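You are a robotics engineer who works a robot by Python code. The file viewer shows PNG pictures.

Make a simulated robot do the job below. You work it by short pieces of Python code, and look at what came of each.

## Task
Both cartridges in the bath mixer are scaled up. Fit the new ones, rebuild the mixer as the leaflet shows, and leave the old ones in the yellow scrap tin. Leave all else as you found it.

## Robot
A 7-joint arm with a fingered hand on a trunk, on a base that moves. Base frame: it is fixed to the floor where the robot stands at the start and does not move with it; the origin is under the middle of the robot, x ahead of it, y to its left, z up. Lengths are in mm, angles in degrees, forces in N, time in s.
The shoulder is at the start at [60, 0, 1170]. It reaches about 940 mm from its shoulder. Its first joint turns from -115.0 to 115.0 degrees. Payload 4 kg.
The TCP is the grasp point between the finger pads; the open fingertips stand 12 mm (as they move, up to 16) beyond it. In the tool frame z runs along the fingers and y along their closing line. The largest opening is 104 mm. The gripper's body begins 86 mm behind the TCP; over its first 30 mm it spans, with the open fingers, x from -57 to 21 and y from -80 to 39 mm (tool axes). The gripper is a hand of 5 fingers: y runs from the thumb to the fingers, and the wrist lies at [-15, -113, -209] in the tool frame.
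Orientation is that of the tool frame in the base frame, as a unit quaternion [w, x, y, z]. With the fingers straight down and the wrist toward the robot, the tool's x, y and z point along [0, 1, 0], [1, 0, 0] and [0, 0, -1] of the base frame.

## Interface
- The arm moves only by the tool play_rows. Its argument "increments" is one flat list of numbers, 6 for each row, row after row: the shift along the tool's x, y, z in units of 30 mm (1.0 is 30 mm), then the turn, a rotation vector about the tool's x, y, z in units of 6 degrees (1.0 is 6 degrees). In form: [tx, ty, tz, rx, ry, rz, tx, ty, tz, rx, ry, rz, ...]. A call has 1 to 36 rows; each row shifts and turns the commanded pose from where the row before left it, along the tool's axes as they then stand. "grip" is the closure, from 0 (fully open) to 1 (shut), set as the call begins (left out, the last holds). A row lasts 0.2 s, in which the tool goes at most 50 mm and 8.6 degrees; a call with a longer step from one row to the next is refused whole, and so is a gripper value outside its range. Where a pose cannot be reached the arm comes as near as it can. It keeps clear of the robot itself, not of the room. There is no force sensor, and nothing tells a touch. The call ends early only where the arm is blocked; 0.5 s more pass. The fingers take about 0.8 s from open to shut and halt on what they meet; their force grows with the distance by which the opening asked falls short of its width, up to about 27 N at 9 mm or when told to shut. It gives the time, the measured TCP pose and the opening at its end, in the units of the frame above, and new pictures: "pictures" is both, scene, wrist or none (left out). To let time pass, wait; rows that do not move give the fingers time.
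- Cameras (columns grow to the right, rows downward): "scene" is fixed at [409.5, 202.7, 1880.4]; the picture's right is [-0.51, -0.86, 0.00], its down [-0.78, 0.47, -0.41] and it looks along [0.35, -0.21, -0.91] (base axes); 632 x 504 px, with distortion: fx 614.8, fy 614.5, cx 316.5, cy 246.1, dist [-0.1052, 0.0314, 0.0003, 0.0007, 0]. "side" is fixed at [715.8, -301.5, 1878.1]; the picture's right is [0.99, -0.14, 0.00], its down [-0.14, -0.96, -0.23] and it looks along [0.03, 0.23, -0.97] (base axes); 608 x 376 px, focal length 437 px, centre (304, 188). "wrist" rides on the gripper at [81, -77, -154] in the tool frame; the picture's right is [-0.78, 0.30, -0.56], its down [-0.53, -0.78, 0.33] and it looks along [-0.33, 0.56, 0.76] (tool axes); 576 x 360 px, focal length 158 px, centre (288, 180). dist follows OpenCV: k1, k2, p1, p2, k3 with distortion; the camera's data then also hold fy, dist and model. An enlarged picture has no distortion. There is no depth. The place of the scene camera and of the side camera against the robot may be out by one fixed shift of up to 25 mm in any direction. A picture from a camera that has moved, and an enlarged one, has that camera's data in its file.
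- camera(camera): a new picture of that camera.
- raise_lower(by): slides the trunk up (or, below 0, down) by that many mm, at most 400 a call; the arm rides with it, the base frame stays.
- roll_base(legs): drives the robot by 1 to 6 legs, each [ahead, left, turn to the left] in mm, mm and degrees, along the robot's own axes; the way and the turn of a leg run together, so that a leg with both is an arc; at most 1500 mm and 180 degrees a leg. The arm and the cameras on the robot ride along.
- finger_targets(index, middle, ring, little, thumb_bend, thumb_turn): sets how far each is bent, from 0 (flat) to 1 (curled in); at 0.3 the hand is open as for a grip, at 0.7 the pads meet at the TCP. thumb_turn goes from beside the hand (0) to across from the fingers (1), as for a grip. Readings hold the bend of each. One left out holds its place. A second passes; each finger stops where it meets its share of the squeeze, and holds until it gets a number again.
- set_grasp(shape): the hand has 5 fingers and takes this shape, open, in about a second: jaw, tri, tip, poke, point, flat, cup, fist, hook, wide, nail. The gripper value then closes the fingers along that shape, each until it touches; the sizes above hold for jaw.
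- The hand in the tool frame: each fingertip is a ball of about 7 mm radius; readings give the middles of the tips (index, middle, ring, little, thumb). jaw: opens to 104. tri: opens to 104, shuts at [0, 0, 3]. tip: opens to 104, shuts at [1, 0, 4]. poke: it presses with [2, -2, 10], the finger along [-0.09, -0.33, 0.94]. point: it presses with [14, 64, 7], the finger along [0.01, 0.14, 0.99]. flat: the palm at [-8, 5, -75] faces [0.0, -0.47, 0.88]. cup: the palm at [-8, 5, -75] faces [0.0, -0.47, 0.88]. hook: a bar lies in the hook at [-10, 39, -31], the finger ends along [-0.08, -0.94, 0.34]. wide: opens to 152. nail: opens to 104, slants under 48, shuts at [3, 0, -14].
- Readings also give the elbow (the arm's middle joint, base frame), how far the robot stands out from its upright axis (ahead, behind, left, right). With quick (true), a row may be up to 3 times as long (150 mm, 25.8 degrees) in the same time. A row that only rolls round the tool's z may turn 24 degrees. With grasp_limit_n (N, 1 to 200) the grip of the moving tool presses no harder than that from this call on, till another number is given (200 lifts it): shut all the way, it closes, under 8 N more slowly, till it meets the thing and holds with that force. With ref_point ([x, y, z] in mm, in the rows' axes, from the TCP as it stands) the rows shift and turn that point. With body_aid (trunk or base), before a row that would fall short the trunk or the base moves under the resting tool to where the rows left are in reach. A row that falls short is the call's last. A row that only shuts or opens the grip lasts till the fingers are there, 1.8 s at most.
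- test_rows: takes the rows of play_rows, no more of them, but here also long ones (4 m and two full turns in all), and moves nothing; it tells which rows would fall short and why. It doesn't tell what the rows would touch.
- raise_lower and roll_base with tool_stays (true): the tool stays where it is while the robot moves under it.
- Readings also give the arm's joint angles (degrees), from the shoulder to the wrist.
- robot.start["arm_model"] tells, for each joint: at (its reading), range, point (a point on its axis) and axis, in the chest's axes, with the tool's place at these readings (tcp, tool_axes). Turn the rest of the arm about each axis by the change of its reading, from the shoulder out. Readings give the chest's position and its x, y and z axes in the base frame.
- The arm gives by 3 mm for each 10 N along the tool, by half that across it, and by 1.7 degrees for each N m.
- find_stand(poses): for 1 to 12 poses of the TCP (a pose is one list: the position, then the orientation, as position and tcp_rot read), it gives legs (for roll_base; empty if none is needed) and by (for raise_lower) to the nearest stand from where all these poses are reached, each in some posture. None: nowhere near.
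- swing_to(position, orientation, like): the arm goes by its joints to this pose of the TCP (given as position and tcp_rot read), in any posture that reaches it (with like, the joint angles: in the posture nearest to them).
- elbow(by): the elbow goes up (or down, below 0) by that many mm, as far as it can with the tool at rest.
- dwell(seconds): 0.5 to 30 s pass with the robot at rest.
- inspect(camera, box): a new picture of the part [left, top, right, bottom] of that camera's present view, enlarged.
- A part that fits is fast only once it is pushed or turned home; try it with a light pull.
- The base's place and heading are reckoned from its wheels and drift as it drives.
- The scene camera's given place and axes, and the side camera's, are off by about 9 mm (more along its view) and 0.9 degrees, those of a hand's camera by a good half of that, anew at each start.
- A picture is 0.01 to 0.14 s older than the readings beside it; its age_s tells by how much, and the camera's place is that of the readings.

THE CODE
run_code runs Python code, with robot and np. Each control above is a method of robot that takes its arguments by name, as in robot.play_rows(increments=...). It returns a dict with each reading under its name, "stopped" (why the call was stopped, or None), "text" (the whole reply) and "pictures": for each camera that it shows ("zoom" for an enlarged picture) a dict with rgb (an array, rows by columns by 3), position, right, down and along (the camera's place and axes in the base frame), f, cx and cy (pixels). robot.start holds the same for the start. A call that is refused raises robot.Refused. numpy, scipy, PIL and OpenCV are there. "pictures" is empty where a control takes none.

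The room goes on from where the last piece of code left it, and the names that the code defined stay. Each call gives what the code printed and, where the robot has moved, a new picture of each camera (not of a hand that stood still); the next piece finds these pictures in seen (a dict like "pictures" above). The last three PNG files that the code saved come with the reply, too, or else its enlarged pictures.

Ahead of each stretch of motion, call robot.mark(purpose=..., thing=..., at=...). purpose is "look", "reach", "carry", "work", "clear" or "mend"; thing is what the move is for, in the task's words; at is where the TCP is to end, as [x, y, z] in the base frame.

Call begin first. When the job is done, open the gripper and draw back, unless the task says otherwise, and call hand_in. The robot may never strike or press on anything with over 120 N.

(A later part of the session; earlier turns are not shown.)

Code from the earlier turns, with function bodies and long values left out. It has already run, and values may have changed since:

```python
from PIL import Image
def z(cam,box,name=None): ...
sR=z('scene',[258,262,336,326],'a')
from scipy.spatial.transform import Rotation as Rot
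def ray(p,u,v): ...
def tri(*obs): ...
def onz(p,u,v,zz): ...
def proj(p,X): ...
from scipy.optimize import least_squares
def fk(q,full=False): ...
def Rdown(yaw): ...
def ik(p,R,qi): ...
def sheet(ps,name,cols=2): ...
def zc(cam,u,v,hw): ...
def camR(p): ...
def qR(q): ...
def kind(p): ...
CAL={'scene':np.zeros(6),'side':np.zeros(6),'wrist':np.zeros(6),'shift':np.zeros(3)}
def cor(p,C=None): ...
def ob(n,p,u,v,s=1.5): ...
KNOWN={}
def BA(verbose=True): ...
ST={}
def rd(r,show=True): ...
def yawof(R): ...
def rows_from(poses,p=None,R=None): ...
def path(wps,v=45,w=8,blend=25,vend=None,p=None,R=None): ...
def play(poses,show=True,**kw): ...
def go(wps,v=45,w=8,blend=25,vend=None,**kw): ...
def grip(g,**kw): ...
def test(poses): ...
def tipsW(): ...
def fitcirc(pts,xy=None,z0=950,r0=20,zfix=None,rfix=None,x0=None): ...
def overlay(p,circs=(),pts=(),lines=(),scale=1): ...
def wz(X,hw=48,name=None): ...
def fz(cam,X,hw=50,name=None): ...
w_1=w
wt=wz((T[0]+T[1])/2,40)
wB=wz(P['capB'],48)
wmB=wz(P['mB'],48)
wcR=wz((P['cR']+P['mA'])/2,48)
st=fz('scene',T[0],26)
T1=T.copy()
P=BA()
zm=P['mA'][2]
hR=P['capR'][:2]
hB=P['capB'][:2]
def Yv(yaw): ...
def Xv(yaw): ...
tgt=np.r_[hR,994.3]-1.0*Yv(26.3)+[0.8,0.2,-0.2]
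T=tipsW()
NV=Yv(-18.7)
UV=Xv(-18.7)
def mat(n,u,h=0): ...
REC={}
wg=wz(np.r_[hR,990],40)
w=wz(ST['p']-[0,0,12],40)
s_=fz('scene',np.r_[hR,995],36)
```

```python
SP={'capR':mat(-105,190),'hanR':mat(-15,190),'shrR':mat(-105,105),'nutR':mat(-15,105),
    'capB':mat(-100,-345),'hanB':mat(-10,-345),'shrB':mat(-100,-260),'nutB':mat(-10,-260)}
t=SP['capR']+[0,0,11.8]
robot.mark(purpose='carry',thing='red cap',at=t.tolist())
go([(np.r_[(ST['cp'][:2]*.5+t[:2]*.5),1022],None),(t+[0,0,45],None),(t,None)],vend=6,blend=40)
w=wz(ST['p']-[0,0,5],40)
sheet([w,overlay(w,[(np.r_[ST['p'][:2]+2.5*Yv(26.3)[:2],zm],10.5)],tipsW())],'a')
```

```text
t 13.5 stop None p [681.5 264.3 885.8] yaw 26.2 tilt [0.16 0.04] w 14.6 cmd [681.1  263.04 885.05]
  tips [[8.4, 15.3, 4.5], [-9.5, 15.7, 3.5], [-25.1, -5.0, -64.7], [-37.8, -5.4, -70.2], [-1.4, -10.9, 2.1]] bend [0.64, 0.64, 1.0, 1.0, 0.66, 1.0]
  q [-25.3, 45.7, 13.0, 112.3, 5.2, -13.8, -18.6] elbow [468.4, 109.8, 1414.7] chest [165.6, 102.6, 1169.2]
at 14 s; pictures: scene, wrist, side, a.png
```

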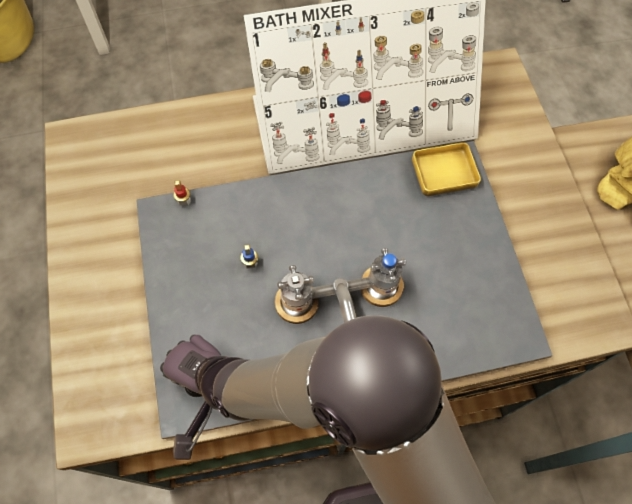

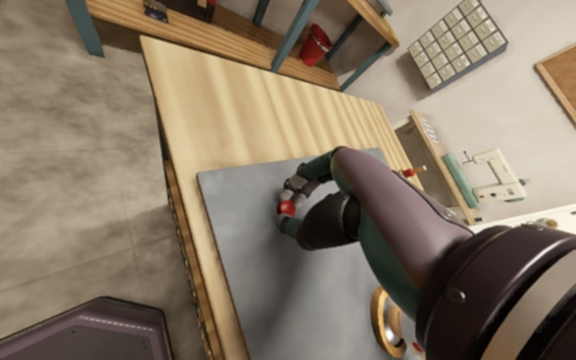

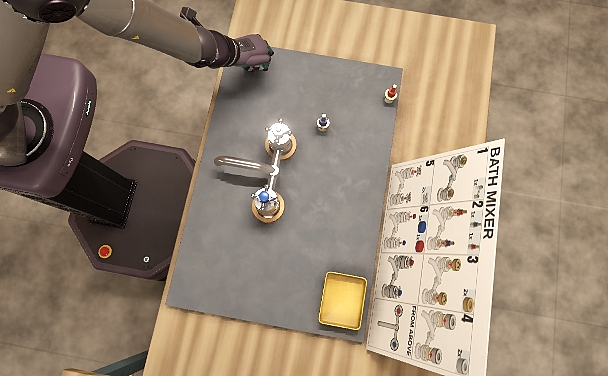

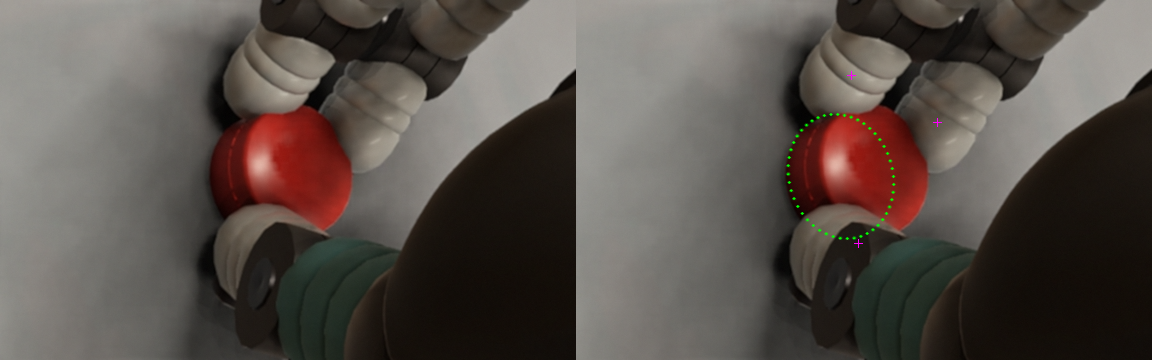

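```python
wm3=wz(P['mB'],48)
REC['capR'].update(put=ST['cp'].copy(),putp=ST['p'].copy())
robot.mark(purpose='clear',thing='red cap',at=(ST['cp']+[0,0,40]).tolist())
grip(0.62)
w3=wz(ST['p']-[0,0,5],40)
tb=np.r_[hB,994.3]-1.5*Yv(26.3)
robot.mark(purpose='reach',thing='blue cap',at=tb.tolist())
c=ST['cp']
go([(c+[0,0,70],None),(np.r_[c[:2]*.7+tb[:2]*.3,1045],None),(tb+[0,0,50],None),(tb+[1.5,1,20],None)],blend=50)
w=wz(np.r_[hB,995],40);s_=fz('scene',np.r_[hB,1000],36);T=tipsW()
sheet([wm3,w3]+[overlay(p,[(P['capB'],10.5),(np.r_[hB,zm+86.7],25)],T) for p in (w,s_)],'a')
```

```text
t 15.0 stop None p [681.4 264.3 885.6] yaw 26.2 tilt [0.16 0.04] w 40.0 cmd [681.1  263.04 885.05]
  tips [[8.9, 27.2, 4.7], [-9.3, 27.0, 3.5], [-25.4, -7.3, -57.3], [-35.7, -7.8, -62.4], [-0.2, -27.4, 3.4]] bend [0.55, 0.55, 0.95, 0.96, 0.54, 1.0]
  q [-25.3, 45.8, 13.0, 112.3, 5.2, -13.8, -18.6] elbow [468.4, 109.8, 1414.7] chest [165.6, 102.6, 1169.2]
t 18.2 stop None p [ 668.2  -92.7 1014.5] yaw 26.2 tilt [0.16 0.04] w 39.7 cmd [ 671.73  -93.09 1014.3 ]
  tips [[8.9, 27.2, 4.7], [-9.3, 27.0, 3.5], [-25.4, -7.3, -57.3], [-35.7, -7.8, -62.4], [-0.2, -27.4, 3.4]] bend [0.55, 0.55, 0.95, 0.96, 0.54, 1.0]
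  q [54.7, 42.0, 51.9, 104.9, 0.6, 26.3, -61.9] elbow [284.7, -142.7, 1431.1] chest [164.7, 98.2, 1171.2]
at 18 s; pictures: scene, wrist, side, a.png
```

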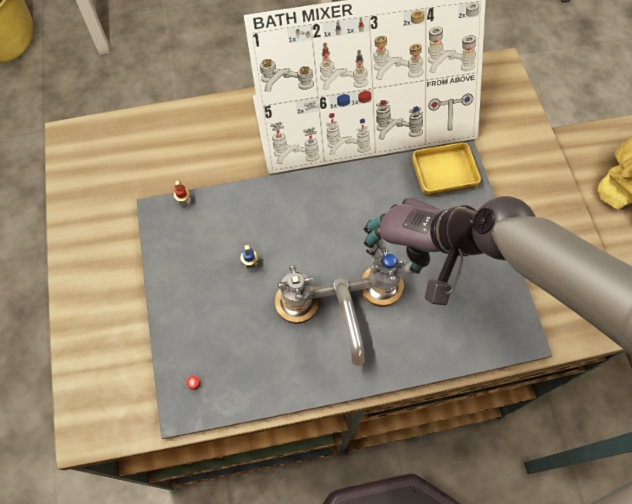

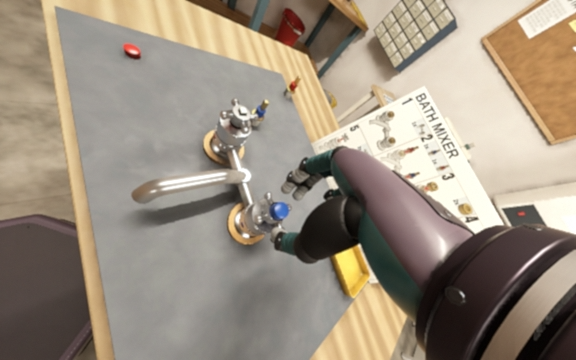

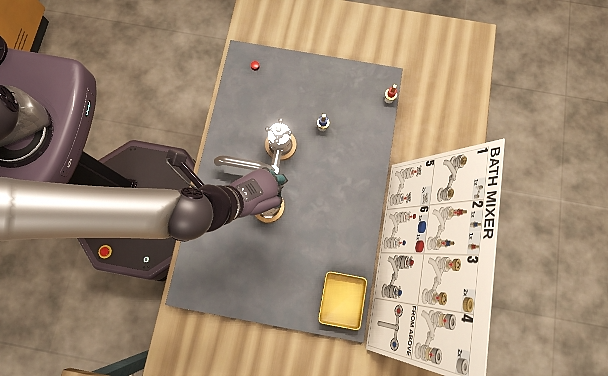

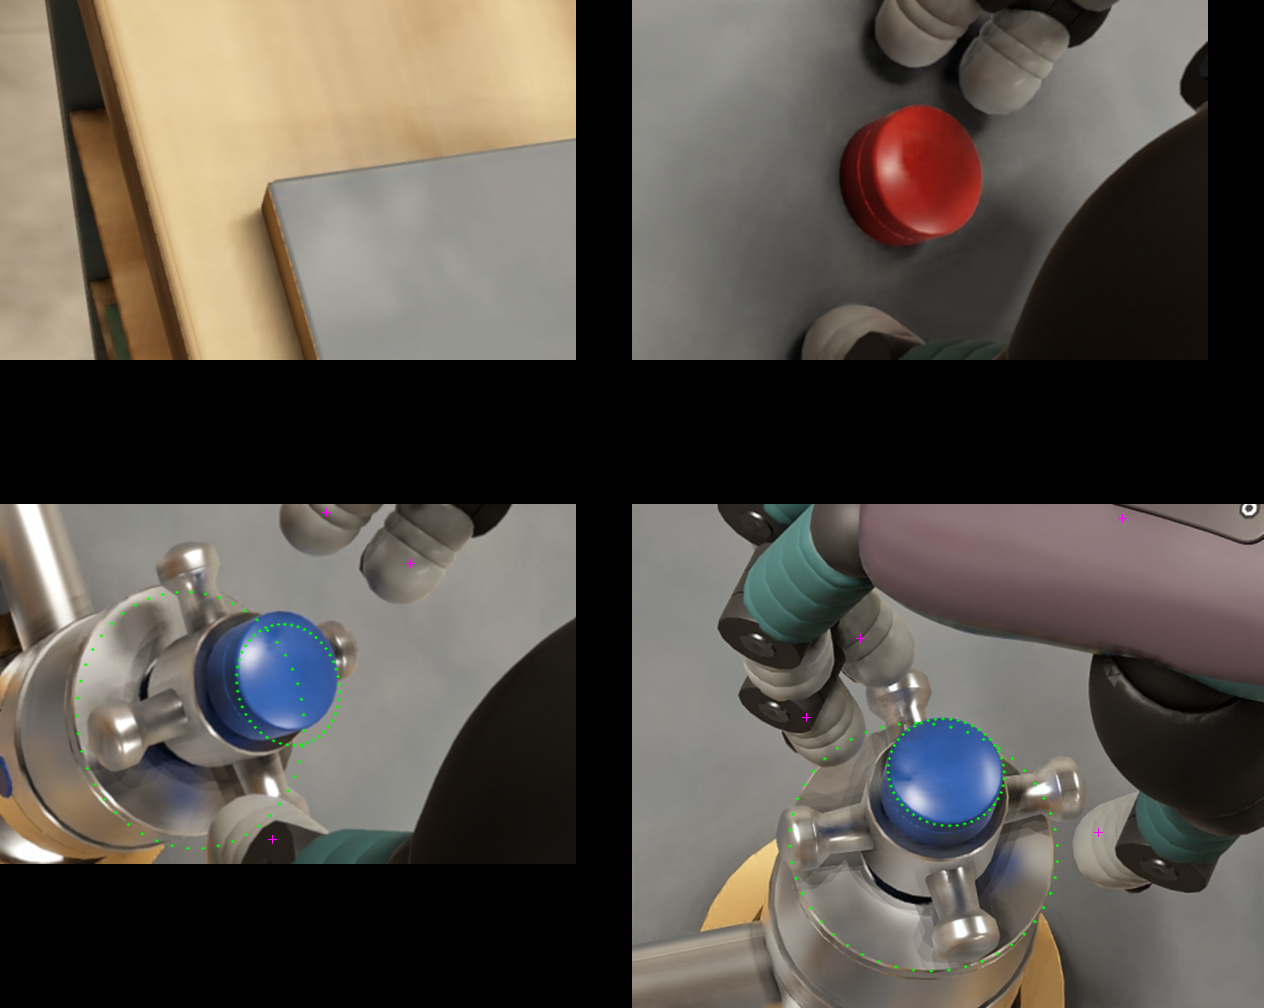

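```python
def loc(w,u,v,zz): return onz(cor(w),u,v,zz)
def off(): return ST['cp']-ST['p']
def intool(X): return ST['R'].T@(np.array(X)-ST['p'])
REC['capR']['wput']=w3
c=loc(w,286,166,995.1);print(c,P['capB'],intool(c))
tgt=np.r_[c[:2],993.9]-1.8*Yv(26.3)+off()
go([(tgt+[0,0,8],None),(tgt,None)],v=15,vend=8)
w0=wz(np.r_[hB,990],40)
grip(1.0,grasp_limit_n=15)
def rec(n,X,hw=40):
    REC[n]=dict(cp=ST['cp'].copy(),cR=ST['cR'].copy(),p=ST['p'].copy(),R=ST['R'].copy(),tips=np.array(ST['r']['fingertips']),w=wz(X,hw),q=ST['r']['joint angles']);return REC[n]['w']
wg=rec('capB',np.r_[hB,990])
robot.mark(purpose='work',thing='blue cap',at=(ST['cp']+[0,0,24]).tolist())
go([(ST['cp']+[0,0,24],None)],v=7,vend=7)
w=wz(ST['p']-[0,0,12],40);s_=fz('scene',np.r_[hB,995],36);REC['capB']['wup']=w
sheet([w0,wg,w,s_],'a')
```

```text
[672.66 -91.36 995.1 ] [671.58 -93.43 995.13] [-0.83  4.58 19.4 ]
t 19.1 stop None p [670.9 -91.8 992.9] yaw 26.2 tilt [0.16 0.04] w 39.7 cmd [674.58 -92.55 993.7 ]
  tips [[8.9, 27.2, 4.7], [-9.3, 27.0, 3.5], [-25.4, -7.3, -57.3], [-35.7, -7.8, -62.4], [-0.2, -27.4, 3.4]] bend [0.55, 0.55, 0.95, 0.96, 0.54, 1.0]
  q [52.9, 44.7, 50.0, 104.7, -0.5, 23.8, -62.2] elbow [300.7, -150.9, 1422.0] chest [164.7, 98.1, 1171.2]
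t 21.0 stop None p [670.9 -91.3 992.5] yaw 26.2 tilt [0.16 0.04] w 15.2 cmd [674.58 -92.55 993.7 ]
  tips [[8.8, 14.1, 3.8], [-8.9, 16.6, 4.0], [-25.2, -7.0, -59.1], [-35.9, -7.5, -64.3], [2.1, -12.4, 2.3]] bend [0.65, 0.62, 0.97, 0.98, 0.65, 1.0]
  q [52.9, 44.8, 50.1, 104.8, -0.5, 23.7, -62.2] elbow [300.7, -150.9, 1422.0] chest [164.8, 98.3, 1171.2]
t 22.4 stop None p [ 672.4  -93.6 1014.9] yaw 26.2 tilt [0.16 0.04] w 15.0 cmd [ 674.58  -92.55 1017.7 ]
  tips [[7.4, 11.9, 3.0], [-8.9, 16.6, 4.0], [-25.9, -3.9, -64.8], [-36.9, -6.7, -70.0], [1.5, -11.7, 1.5]] bend [0.67, 0.63, 1.0, 1.0, 0.66, 1.0]
  q [53.8, 42.0, 51.6, 103.9, 0.5, 26.8, -61.2] elbow [290.5, -141.4, 1432.4] chest [164.7, 98.1, 1171.2]
at 22 s; pictures: scene, wrist, side, a.png
```

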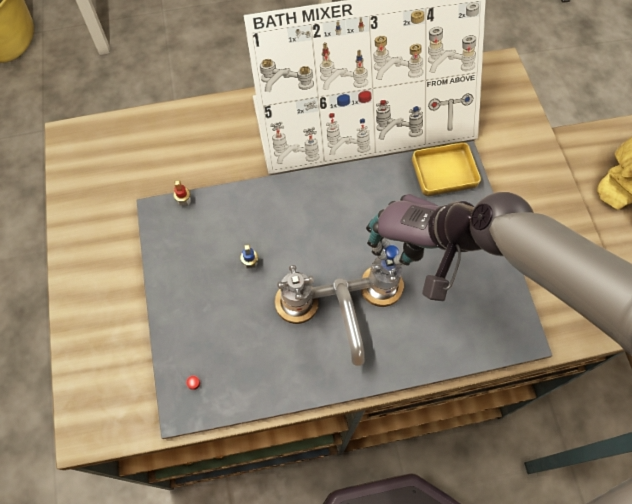

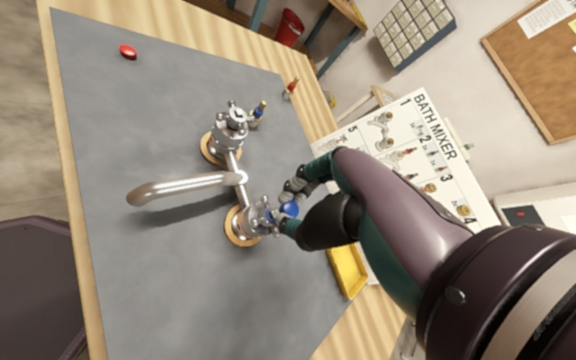

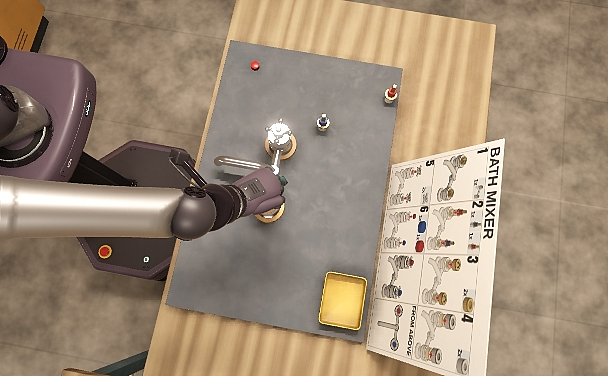

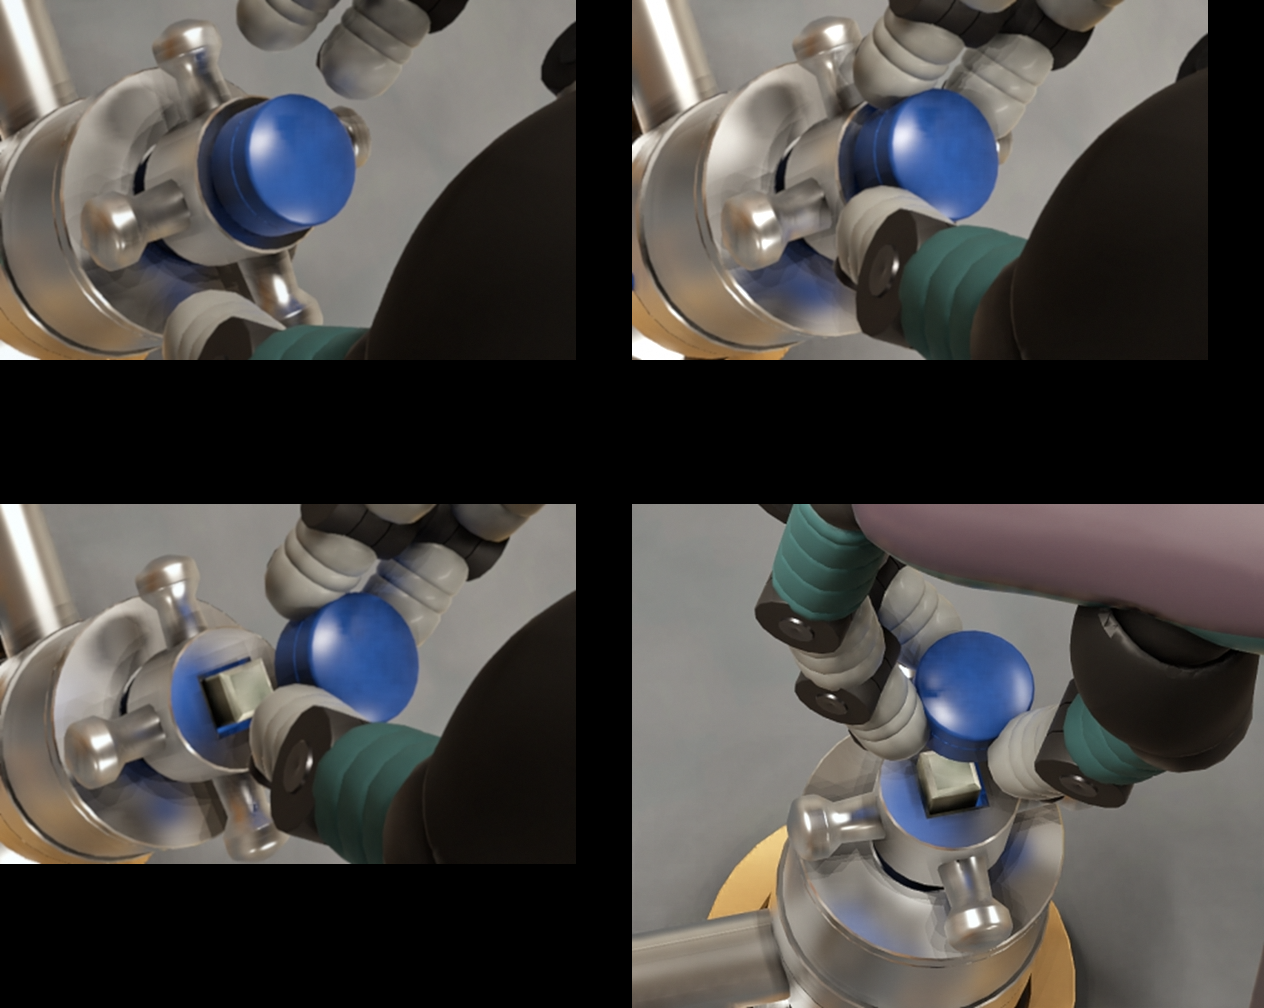

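```python
t=SP['capB']+[0,0,12.5]
robot.mark(purpose='carry',thing='blue cap',at=t.tolist())
go([(np.r_[(ST['cp'][:2]*.5+t[:2]*.5),1020],None),(t+[0,0,45],None),(t,None)],vend=6,blend=40)
w=wz(ST['p']-[0,0,5],40);s_=fz('scene',ST['p'],30);d_=fz('side',ST['p'],30);T=tipsW()
sheet([w]+[overlay(p,[(np.r_[ST['p'][:2]+2.5*Yv(26.3)[:2],zm],10.5)],T) for p in (s_,d_)],'a')
```

```text
t 25.5 stop None p [ 511.9 -245.2  884.8] yaw 26.2 tilt [0.16 0.04] w 15.0 cmd [ 514.31 -245.32  885.75]
  tips [[9.4, 11.8, 3.1], [-9.1, 17.4, 3.2], [-25.9, -3.9, -64.8], [-36.9, -6.7, -70.0], [1.0, -12.2, 1.9]] bend [0.67, 0.63, 1.0, 1.0, 0.65, 1.0]
  q [80.4, 62.5, 47.6, 101.4, -8.0, 31.5, -89.1] elbow [174.6, -223.6, 1332.6] chest [163.2, 99.5, 1170.0]
at 26 s; pictures: scene, wrist, side, a.png
```

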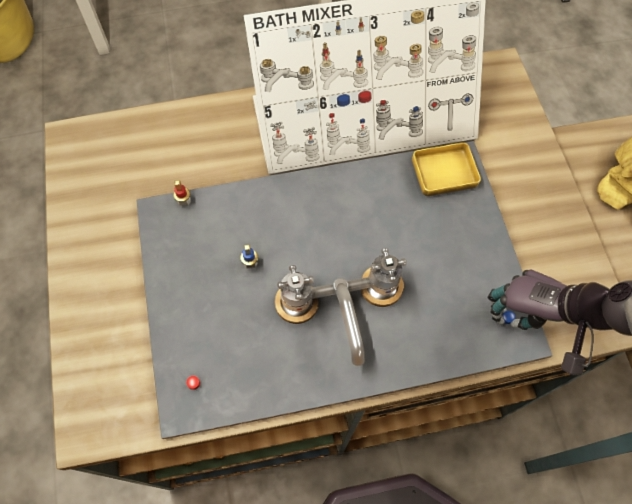

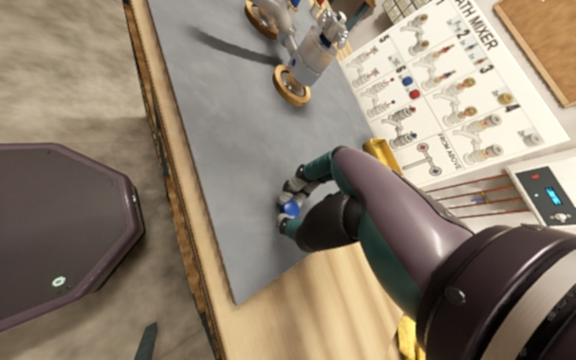

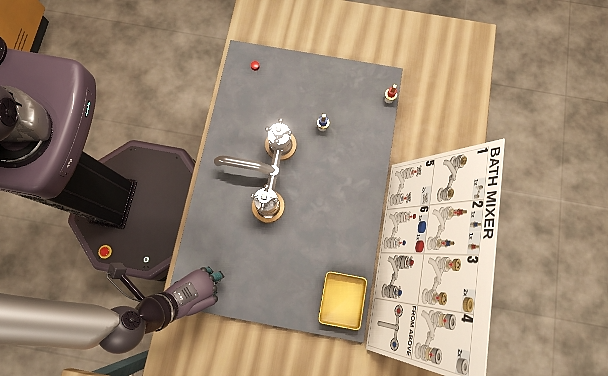

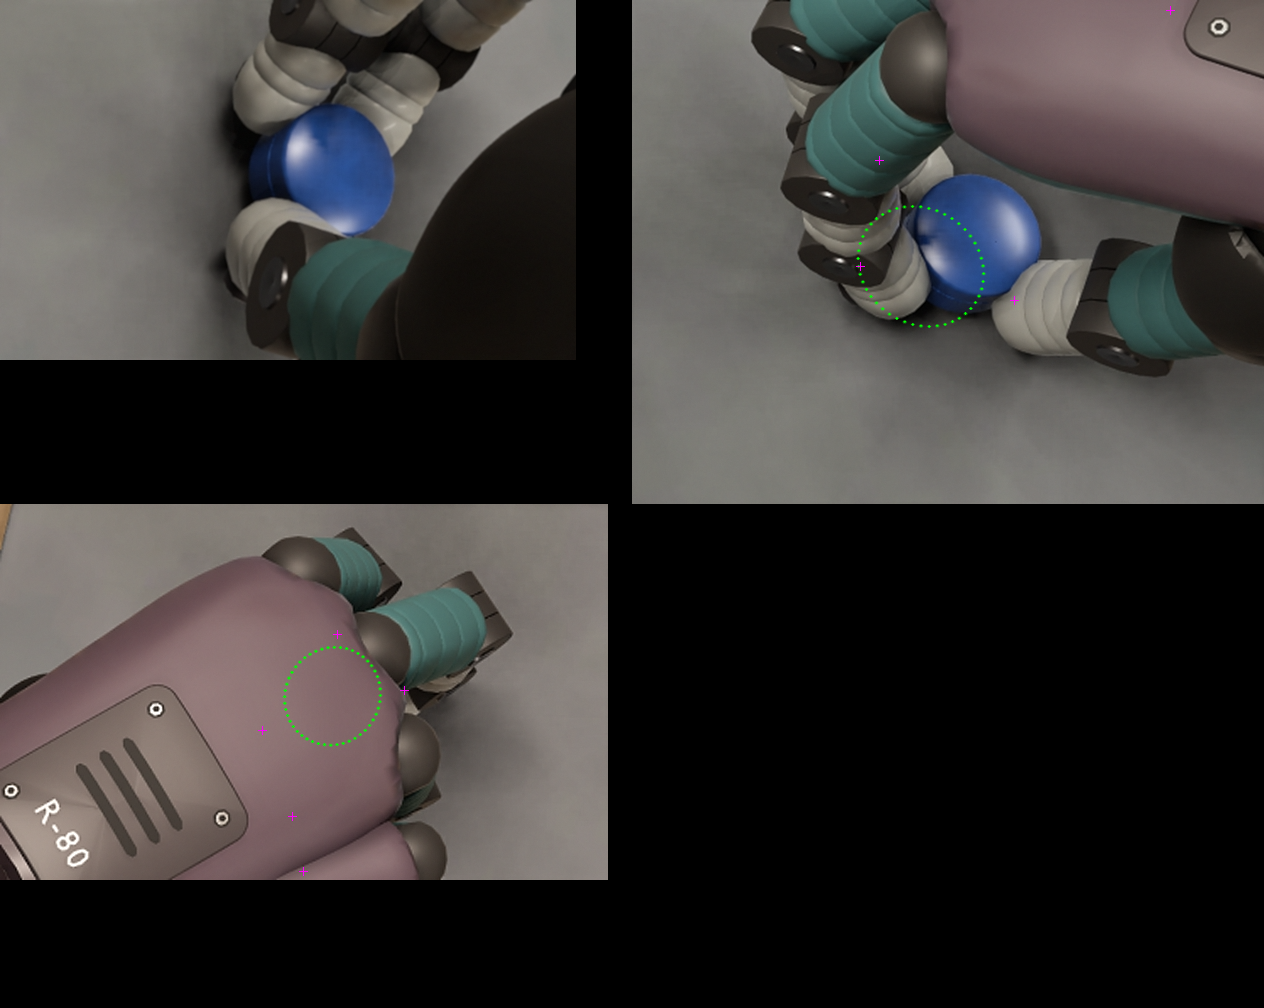

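```python
import time
from scipy.ndimage import map_coordinates,gaussian_filter,gaussian_filter1d
def wide(cam='wrist',n=3,box=None):
    H,W={'wrist':(360,576),'scene':(504,632),'side':(376,608)}[cam]
    box=box or [0,0,W,H];w_,h_=(box[2]-box[0])/n,(box[3]-box[1])/n
    return [z(cam,[int(box[0]+i*w_),int(box[1]+j*h_),int(box[0]+(i+1)*w_),int(box[1]+(j+1)*h_)]) for j in range(n) for i in range(n)]
t0=time.time();tiles=wide();print(time.time()-t0)
print([(round(p['f'],1),round(p['cx'],1),round(p['cy'],1)) for p in tiles])
def stitch(tl,n=3):
    q=dict(tl[0]);q['rgb']=np.vstack([np.hstack([tl[j*n+i]['rgb'] for i in range(n)]) for j in range(n)]);return q
Wd=stitch(tiles)
print('ring top',fitcirc([(sR,143,310),(sR,484,300),(sR,315,471),(sR,175,215)],hR,zm+8,37))
print('ring bot',fitcirc([(sR,315,487)],hR,rfix=37,z0=zm))
ch=lambda im:(im[...,0].astype(float)-im[...,2])/(im[...,0].astype(float)+im[...,2]+20)
Image.fromarray(np.clip(ch(Wd['rgb'])*600,0,255).astype(np.uint8)).save('b.png')
sheet([overlay(Wd,[(np.r_[h,zm+8],37) for h in (hR,hB)],lines=[(P['mB']*.3+P['mC']*.7,P['mC']),(P['mC'],P['mD']),(P['mD'],P['mD']*.5+P['mA']*.5)])],'a',1)
```

```text
4.388145685195923
[(474.8, 864.0, 540.0), (474.8, 288.0, 540.0), (474.8, -288.0, 540.0), (474.8, 864.0, 180.0), (474.8, 288.0, 180.0), (474.8, -288.0, 180.0), (474.8, 864.0, -180.0), (474.8, 288.0, -180.0), (474.8, -288.0, -180.0)]
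ring top (np.float64(37.09), np.float64(886.45), array([719.65,  49.41]), array([ 0.11, -0.33,  0.09,  0.13]))
ring bot (37, np.float64(874.33), array([719.65,  49.41]), array([-0.]))
at 26 s; pictures: b.png, a.png
```

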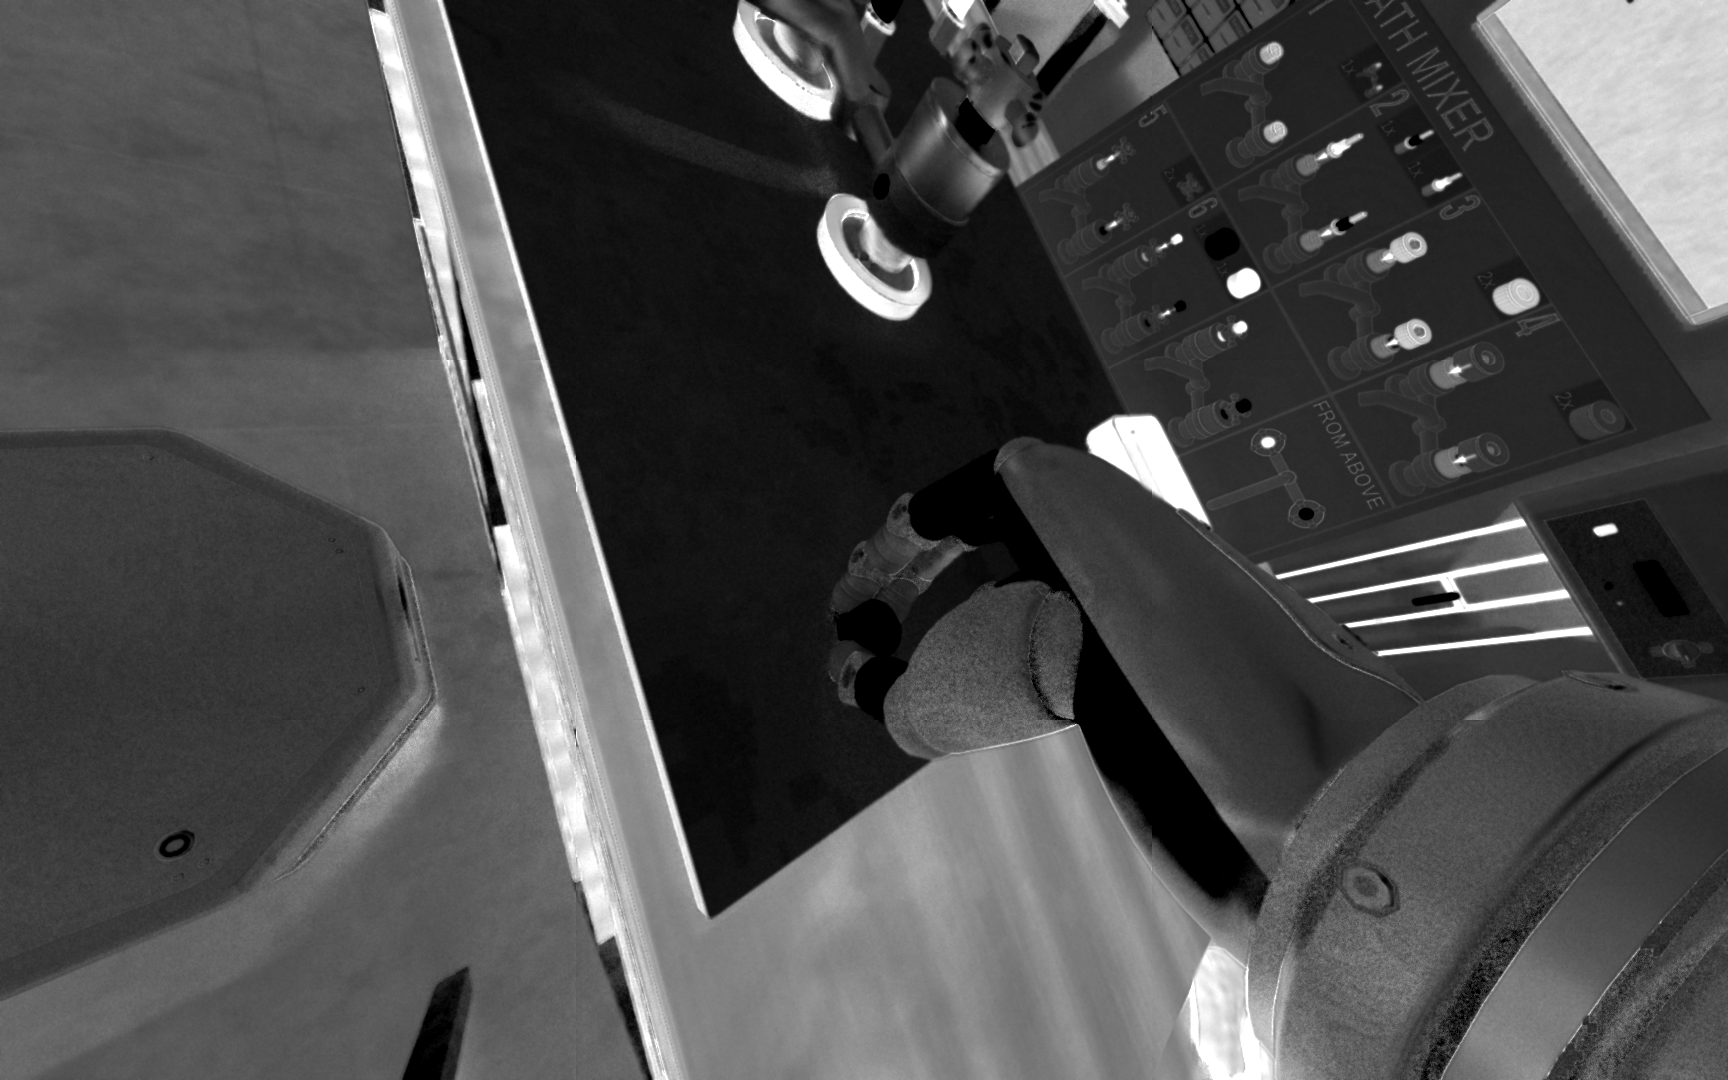

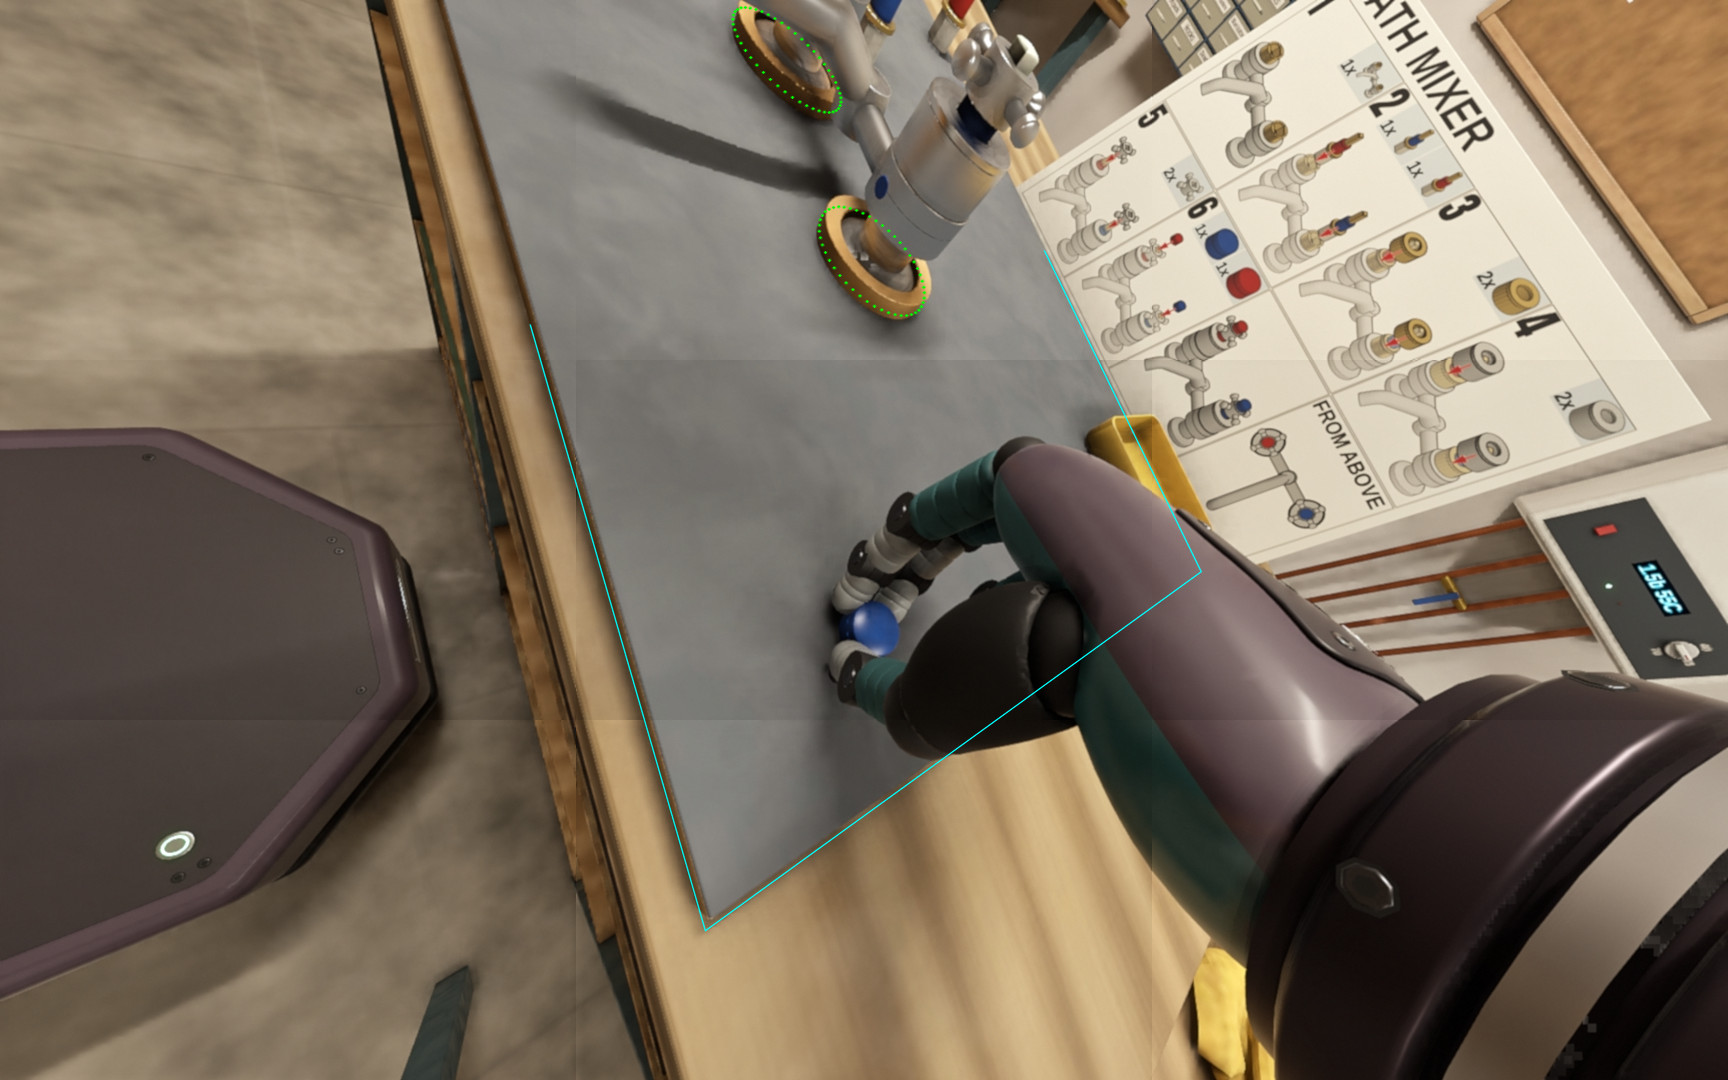

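```python
def projN(c,X):
    q=np.atleast_2d(X)-c['position'];d=q@c['along']
    return np.stack([c['f']*(q@c['right'])/d+c['cx'],c['f']*(q@c['down'])/d+c['cy']],1),d
# world: mat centre x,y, yaw, half depth, half width, zm, ringR xy, ringB xy, ring r, ring h
mc=(P['mA']+P['mB']+P['mC']+P['mD'])/4
WP=np.r_[mc[:2],-18.7,220.5,331,zm,hR,hB,37,12.5]
def mpts(W,k,s):
    # k 0..3 mat edges (s in -1..1); 4,5 ring top; 6,7 ring bottom (s angle)
    k=np.asarray(k);s=np.asarray(s,float);n_,u_=Yv(W[2]),Xv(W[2]);c=np.r_[W[:2],W[5]]
    a=np.where(k==0,-1,np.where(k==1,1,s))*W[3];b=np.where(k==2,-1,np.where(k==3,1,s))*W[4]
    X=c+a[:,None]*n_+b[:,None]*u_
    cen=np.where((k%2==0)[:,None],W[6:8],W[8:10])
    Xr=np.c_[cen+W[10]*np.c_[np.cos(s),np.sin(s)],W[5]+np.where(k<6,W[11],0)]
    return np.where((k<4)[:,None],X,Xr)
def pkey(p): return tuple(np.round(p['position'],1))
POSE={} # key -> dict(tcp, d)
def cor2(p,C,d=None):
    c=cor(p,C)
    if d is not None:
        t=POSE[pkey(p)]['tcp'];Rd=Rot.from_rotvec(np.radians(d[3:])).as_matrix()
        c['position']=t+d[:3]+Rd@(c['position']-t)
        for k in('right','down','along'): c[k]=Rd@c[k]
    return c
def tcp_of(p):
    Rt=camR(p)@RCT.T;return np.array(p['position'])-Rt@PCT
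RCT=ST['R'].T@camR(Wd);PCT=ST['R'].T@(Wd['position']-ST['p']);print(PCT,RCT)
def regpose(p):
    if kind(p)=='wrist' and pkey(p) not in POSE: POSE[pkey(p)]=dict(tcp=tcp_of(p),d=np.zeros(6))
def tcor(p):
    if kind(p)!='wrist': return cor(p)
    regpose(p);return cor2(p,CAL,POSE[pkey(p)]['d'])
def edges(p,rad=16):
    c=tcor(p)
    if '_ch' not in p: p['_ch']=gaussian_filter(ch(p['rgb']),0.8)
    C=p['_ch'];H,Wi=C.shape;ks=[];ss=[]
    for k in range(4): ks+=[k]*160;ss+=list(np.linspace(-.99,.99,160))
    for j in range(2):
        cen=WP[6+2*j:8+2*j];v=c['position'][:2]-cen;a0=np.arctan2(v[1],v[0])
        for a in np.radians(np.arange(-180,180,6)):
            if abs(a)<np.radians(70): ks.append(6+j);ss.append(a0+a)
            elif abs(a)>np.radians(100): ks.append(4+j);ss.append(a0+a)
    ks=np.array(ks);ss=np.array(ss);X=mpts(WP,ks,ss);U,d=projN(c,X);U2,_=projN(c,mpts(WP,ks,ss+1e-3))
    inner=np.where((ks<4)[:,None],X+(np.r_[WP[:2],WP[5]]-X)*.01,X+np.c_[np.cos(ss),np.sin(ss),0*ss])
    U3,_=projN(c,inner);tg=U2-U;nn=np.c_[-tg[:,1],tg[:,0]];nn/=np.linalg.norm(nn,axis=1)[:,None]+1e-12
    nn*=-np.sign(np.sum(nn*(U3-U),1))[:,None]  # points away from the grey mat
    out=[];t=np.arange(-rad-8,rad+8.01,.5)
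    for i in range(len(ks)):
        if d[i]<60 or not(rad+9<U[i,0]<Wi-rad-9 and rad+9<U[i,1]<H-rad-9): continue
        q=U[i]+t[:,None]*nn[i]-.5;pr=map_coordinates(C,[q[:,1],q[:,0]],order=1)
        lo=np.median(pr[:12])
        if lo>0.075 or lo<-0.08 or np.ptp(pr[:12])>.03: continue
        j=np.argmax(pr>lo+0.09)
        if j<14 or j>len(t)-10: continue
        hi=np.max(pr[j:j+8])
        if hi<lo+0.14 or np.abs(pr[:j-7]-lo).max()>.045: continue
        m=(lo+hi)/2;j=np.argmax(pr>m);tt=t[j-1]+.5*(m-pr[j-1])/(pr[j]-pr[j-1])
        out.append([ks[i],ss[i],*(U[i]+tt*nn[i]),*nn[i]])
    return np.array(out).reshape(-1,6)
def eres(c,W,E):
    U,_=projN(c,mpts(W,E[:,0].astype(int),E[:,1]));return np.sum((U-E[:,2:4])*E[:,4:6],1)
def fix(pics,show=True):
    """true pose of the hand from wrist pictures of one pose"""
    regpose(pics[0]);K=POSE[pkey(pics[0])]
    for rad in (22,8):
        Es=[edges(p,rad) for p in pics]
        def f(d):
            r=np.concatenate([eres(cor2(p,CAL,d),WP,E)*475/p['f'] for p,E in zip(pics,Es) if len(E)])
            r=r/1.5;r=np.sign(r)*np.sqrt(np.log1p(r*r*4)/4)
            return np.r_[r,d/[2.5,2.5,2.5,.3,.3,.3]]
        s=least_squares(f,K['d']);K['d']=s.x
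    sd=np.sqrt(np.diag(np.linalg.inv(s.jac.T@s.jac)));E=np.vstack(Es)
    if show: print('fix',s.x,'sd',sd,'n',np.bincount(E[:,0].astype(int),minlength=8),'med',np.median(np.abs(s.fun[:-6]))*1.5)
    return s.x
ST_t=wide('scene',3,[120,120,570,450]);SD_t=wide('side',3,[100,20,460,356])
print(fix([Wd]))
for p in ST_t+SD_t:
    E=edges(p,10)
    if len(E): r=eres(cor(p),WP,E);print(kind(p),round(p['f']),{int(k):(int((E[:,0]==k).sum()),round(float(np.median(r[E[:,0]==k])),1)) for k in np.unique(E[:,0])})
```

```text
[  80.13  -77.89 -154.63] [[-0.78 -0.53 -0.33]
 [ 0.29 -0.78  0.55]
 [-0.56  0.33  0.76]]
fix [-2.58 -1.41 -2.12 -0.16 -0.19 -0.03] sd [0.08 0.25 0.46 0.15 0.12 0.04] n [80  7 31  0  0 15 23 23] med 0.15092775085068225
[-2.58 -1.41 -2.12 -0.16 -0.19 -0.03]
scene 2538 {1: (51, -0.4), 3: (24, -1.2)}
scene 2574 {1: (66, -1.3)}
scene 2504 {1: (2, -1.8), 2: (73, -0.4)}
scene 2545 {3: (77, -0.7)}
scene 2580 {4: (8, 1.3), 5: (11, 1.0), 6: (23, -1.1), 7: (22, -1.0)}
scene 2514 {2: (42, -0.9)}
scene 2516 {0: (41, -2.2), 3: (58, 0.1)}
scene 2556 {0: (58, -1.3)}
scene 2482 {0: (55, -0.5), 2: (11, -1.2)}
side 1466 {0: (57, -0.1), 3: (13, 0.2)}
side 1466 {0: (57, -0.2), 3: (125, 0.0)}
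side 1466 {1: (26, -0.1), 3: (81, -0.2)}
side 1466 {0: (59, 0.1)}
side 1466 {0: (28, 0.0), 4: (6, 0.3), 5: (12, 0.6), 6: (18, 0.1), 7: (23, 0.7)}
side 1466 {1: (60, -0.2)}
side 1466 {0: (16, 0.5), 2: (31, -1.0)}
side 1466 {1: (5, -0.3), 2: (102, -1.0)}
side 1466 {1: (23, -0.2), 2: (17, -1.0)}
at 26 s; pictures: 131_zoom.png, 132_zoom.png, 133_zoom.png
```

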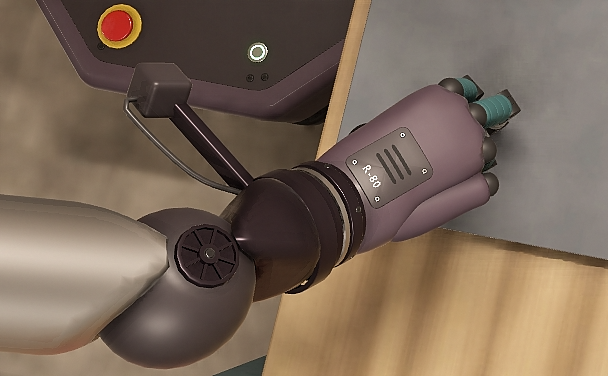

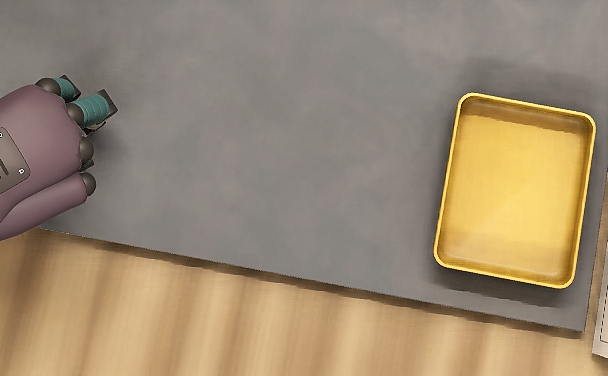

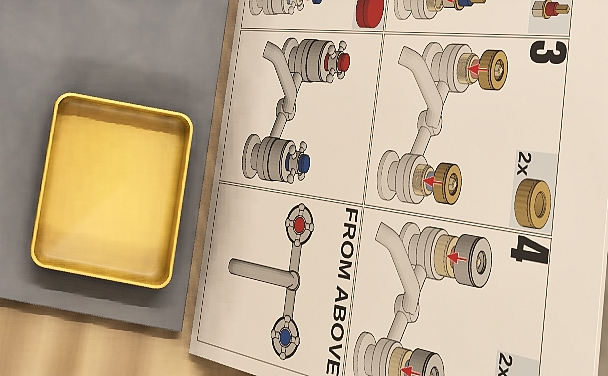

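```python
PCT=np.array([81,-77,-154.])
POSE.clear()
REC['capB'].update(put=ST['cp'].copy(),putp=ST['p'].copy())
robot.mark(purpose='clear',thing='blue cap',at=(ST['cp']+[0,0,40]).tolist())
grip(0.62)
Wd4=stitch(wide());fix([Wd4]);tips4=np.array(ST['r']['fingertips'])
w4=wz(ST['p']-[0,0,5],44);s4=fz('scene',ST['p'],26);REC['capB']['wput']=w4
sheet([w4,s4],'a')
```

```text
t 27.2 stop None p [ 512.  -245.   885.1] yaw 26.2 tilt [0.16 0.04] w 42.0 cmd [ 514.31 -245.32  885.75]
  tips [[9.2, 27.0, 2.1], [-9.7, 26.6, 4.1], [-25.4, -7.2, -56.4], [-36.7, -8.3, -61.8], [0.1, -26.9, 2.1]] bend [0.55, 0.55, 0.96, 0.97, 0.53, 1.0]
  q [80.4, 62.4, 47.7, 101.5, -8.0, 31.4, -89.1] elbow [174.6, -223.6, 1332.6] chest [163.2, 99.5, 1170.0]
fix [-2.65 -1.21 -1.87 -0.19 -0.11 -0.04] sd [0.08 0.28 0.5  0.15 0.15 0.04] n [80 10 27  0  0 15 23 23] med 0.14288320300282
at 27 s; pictures: scene, wrist, side, a.png
```

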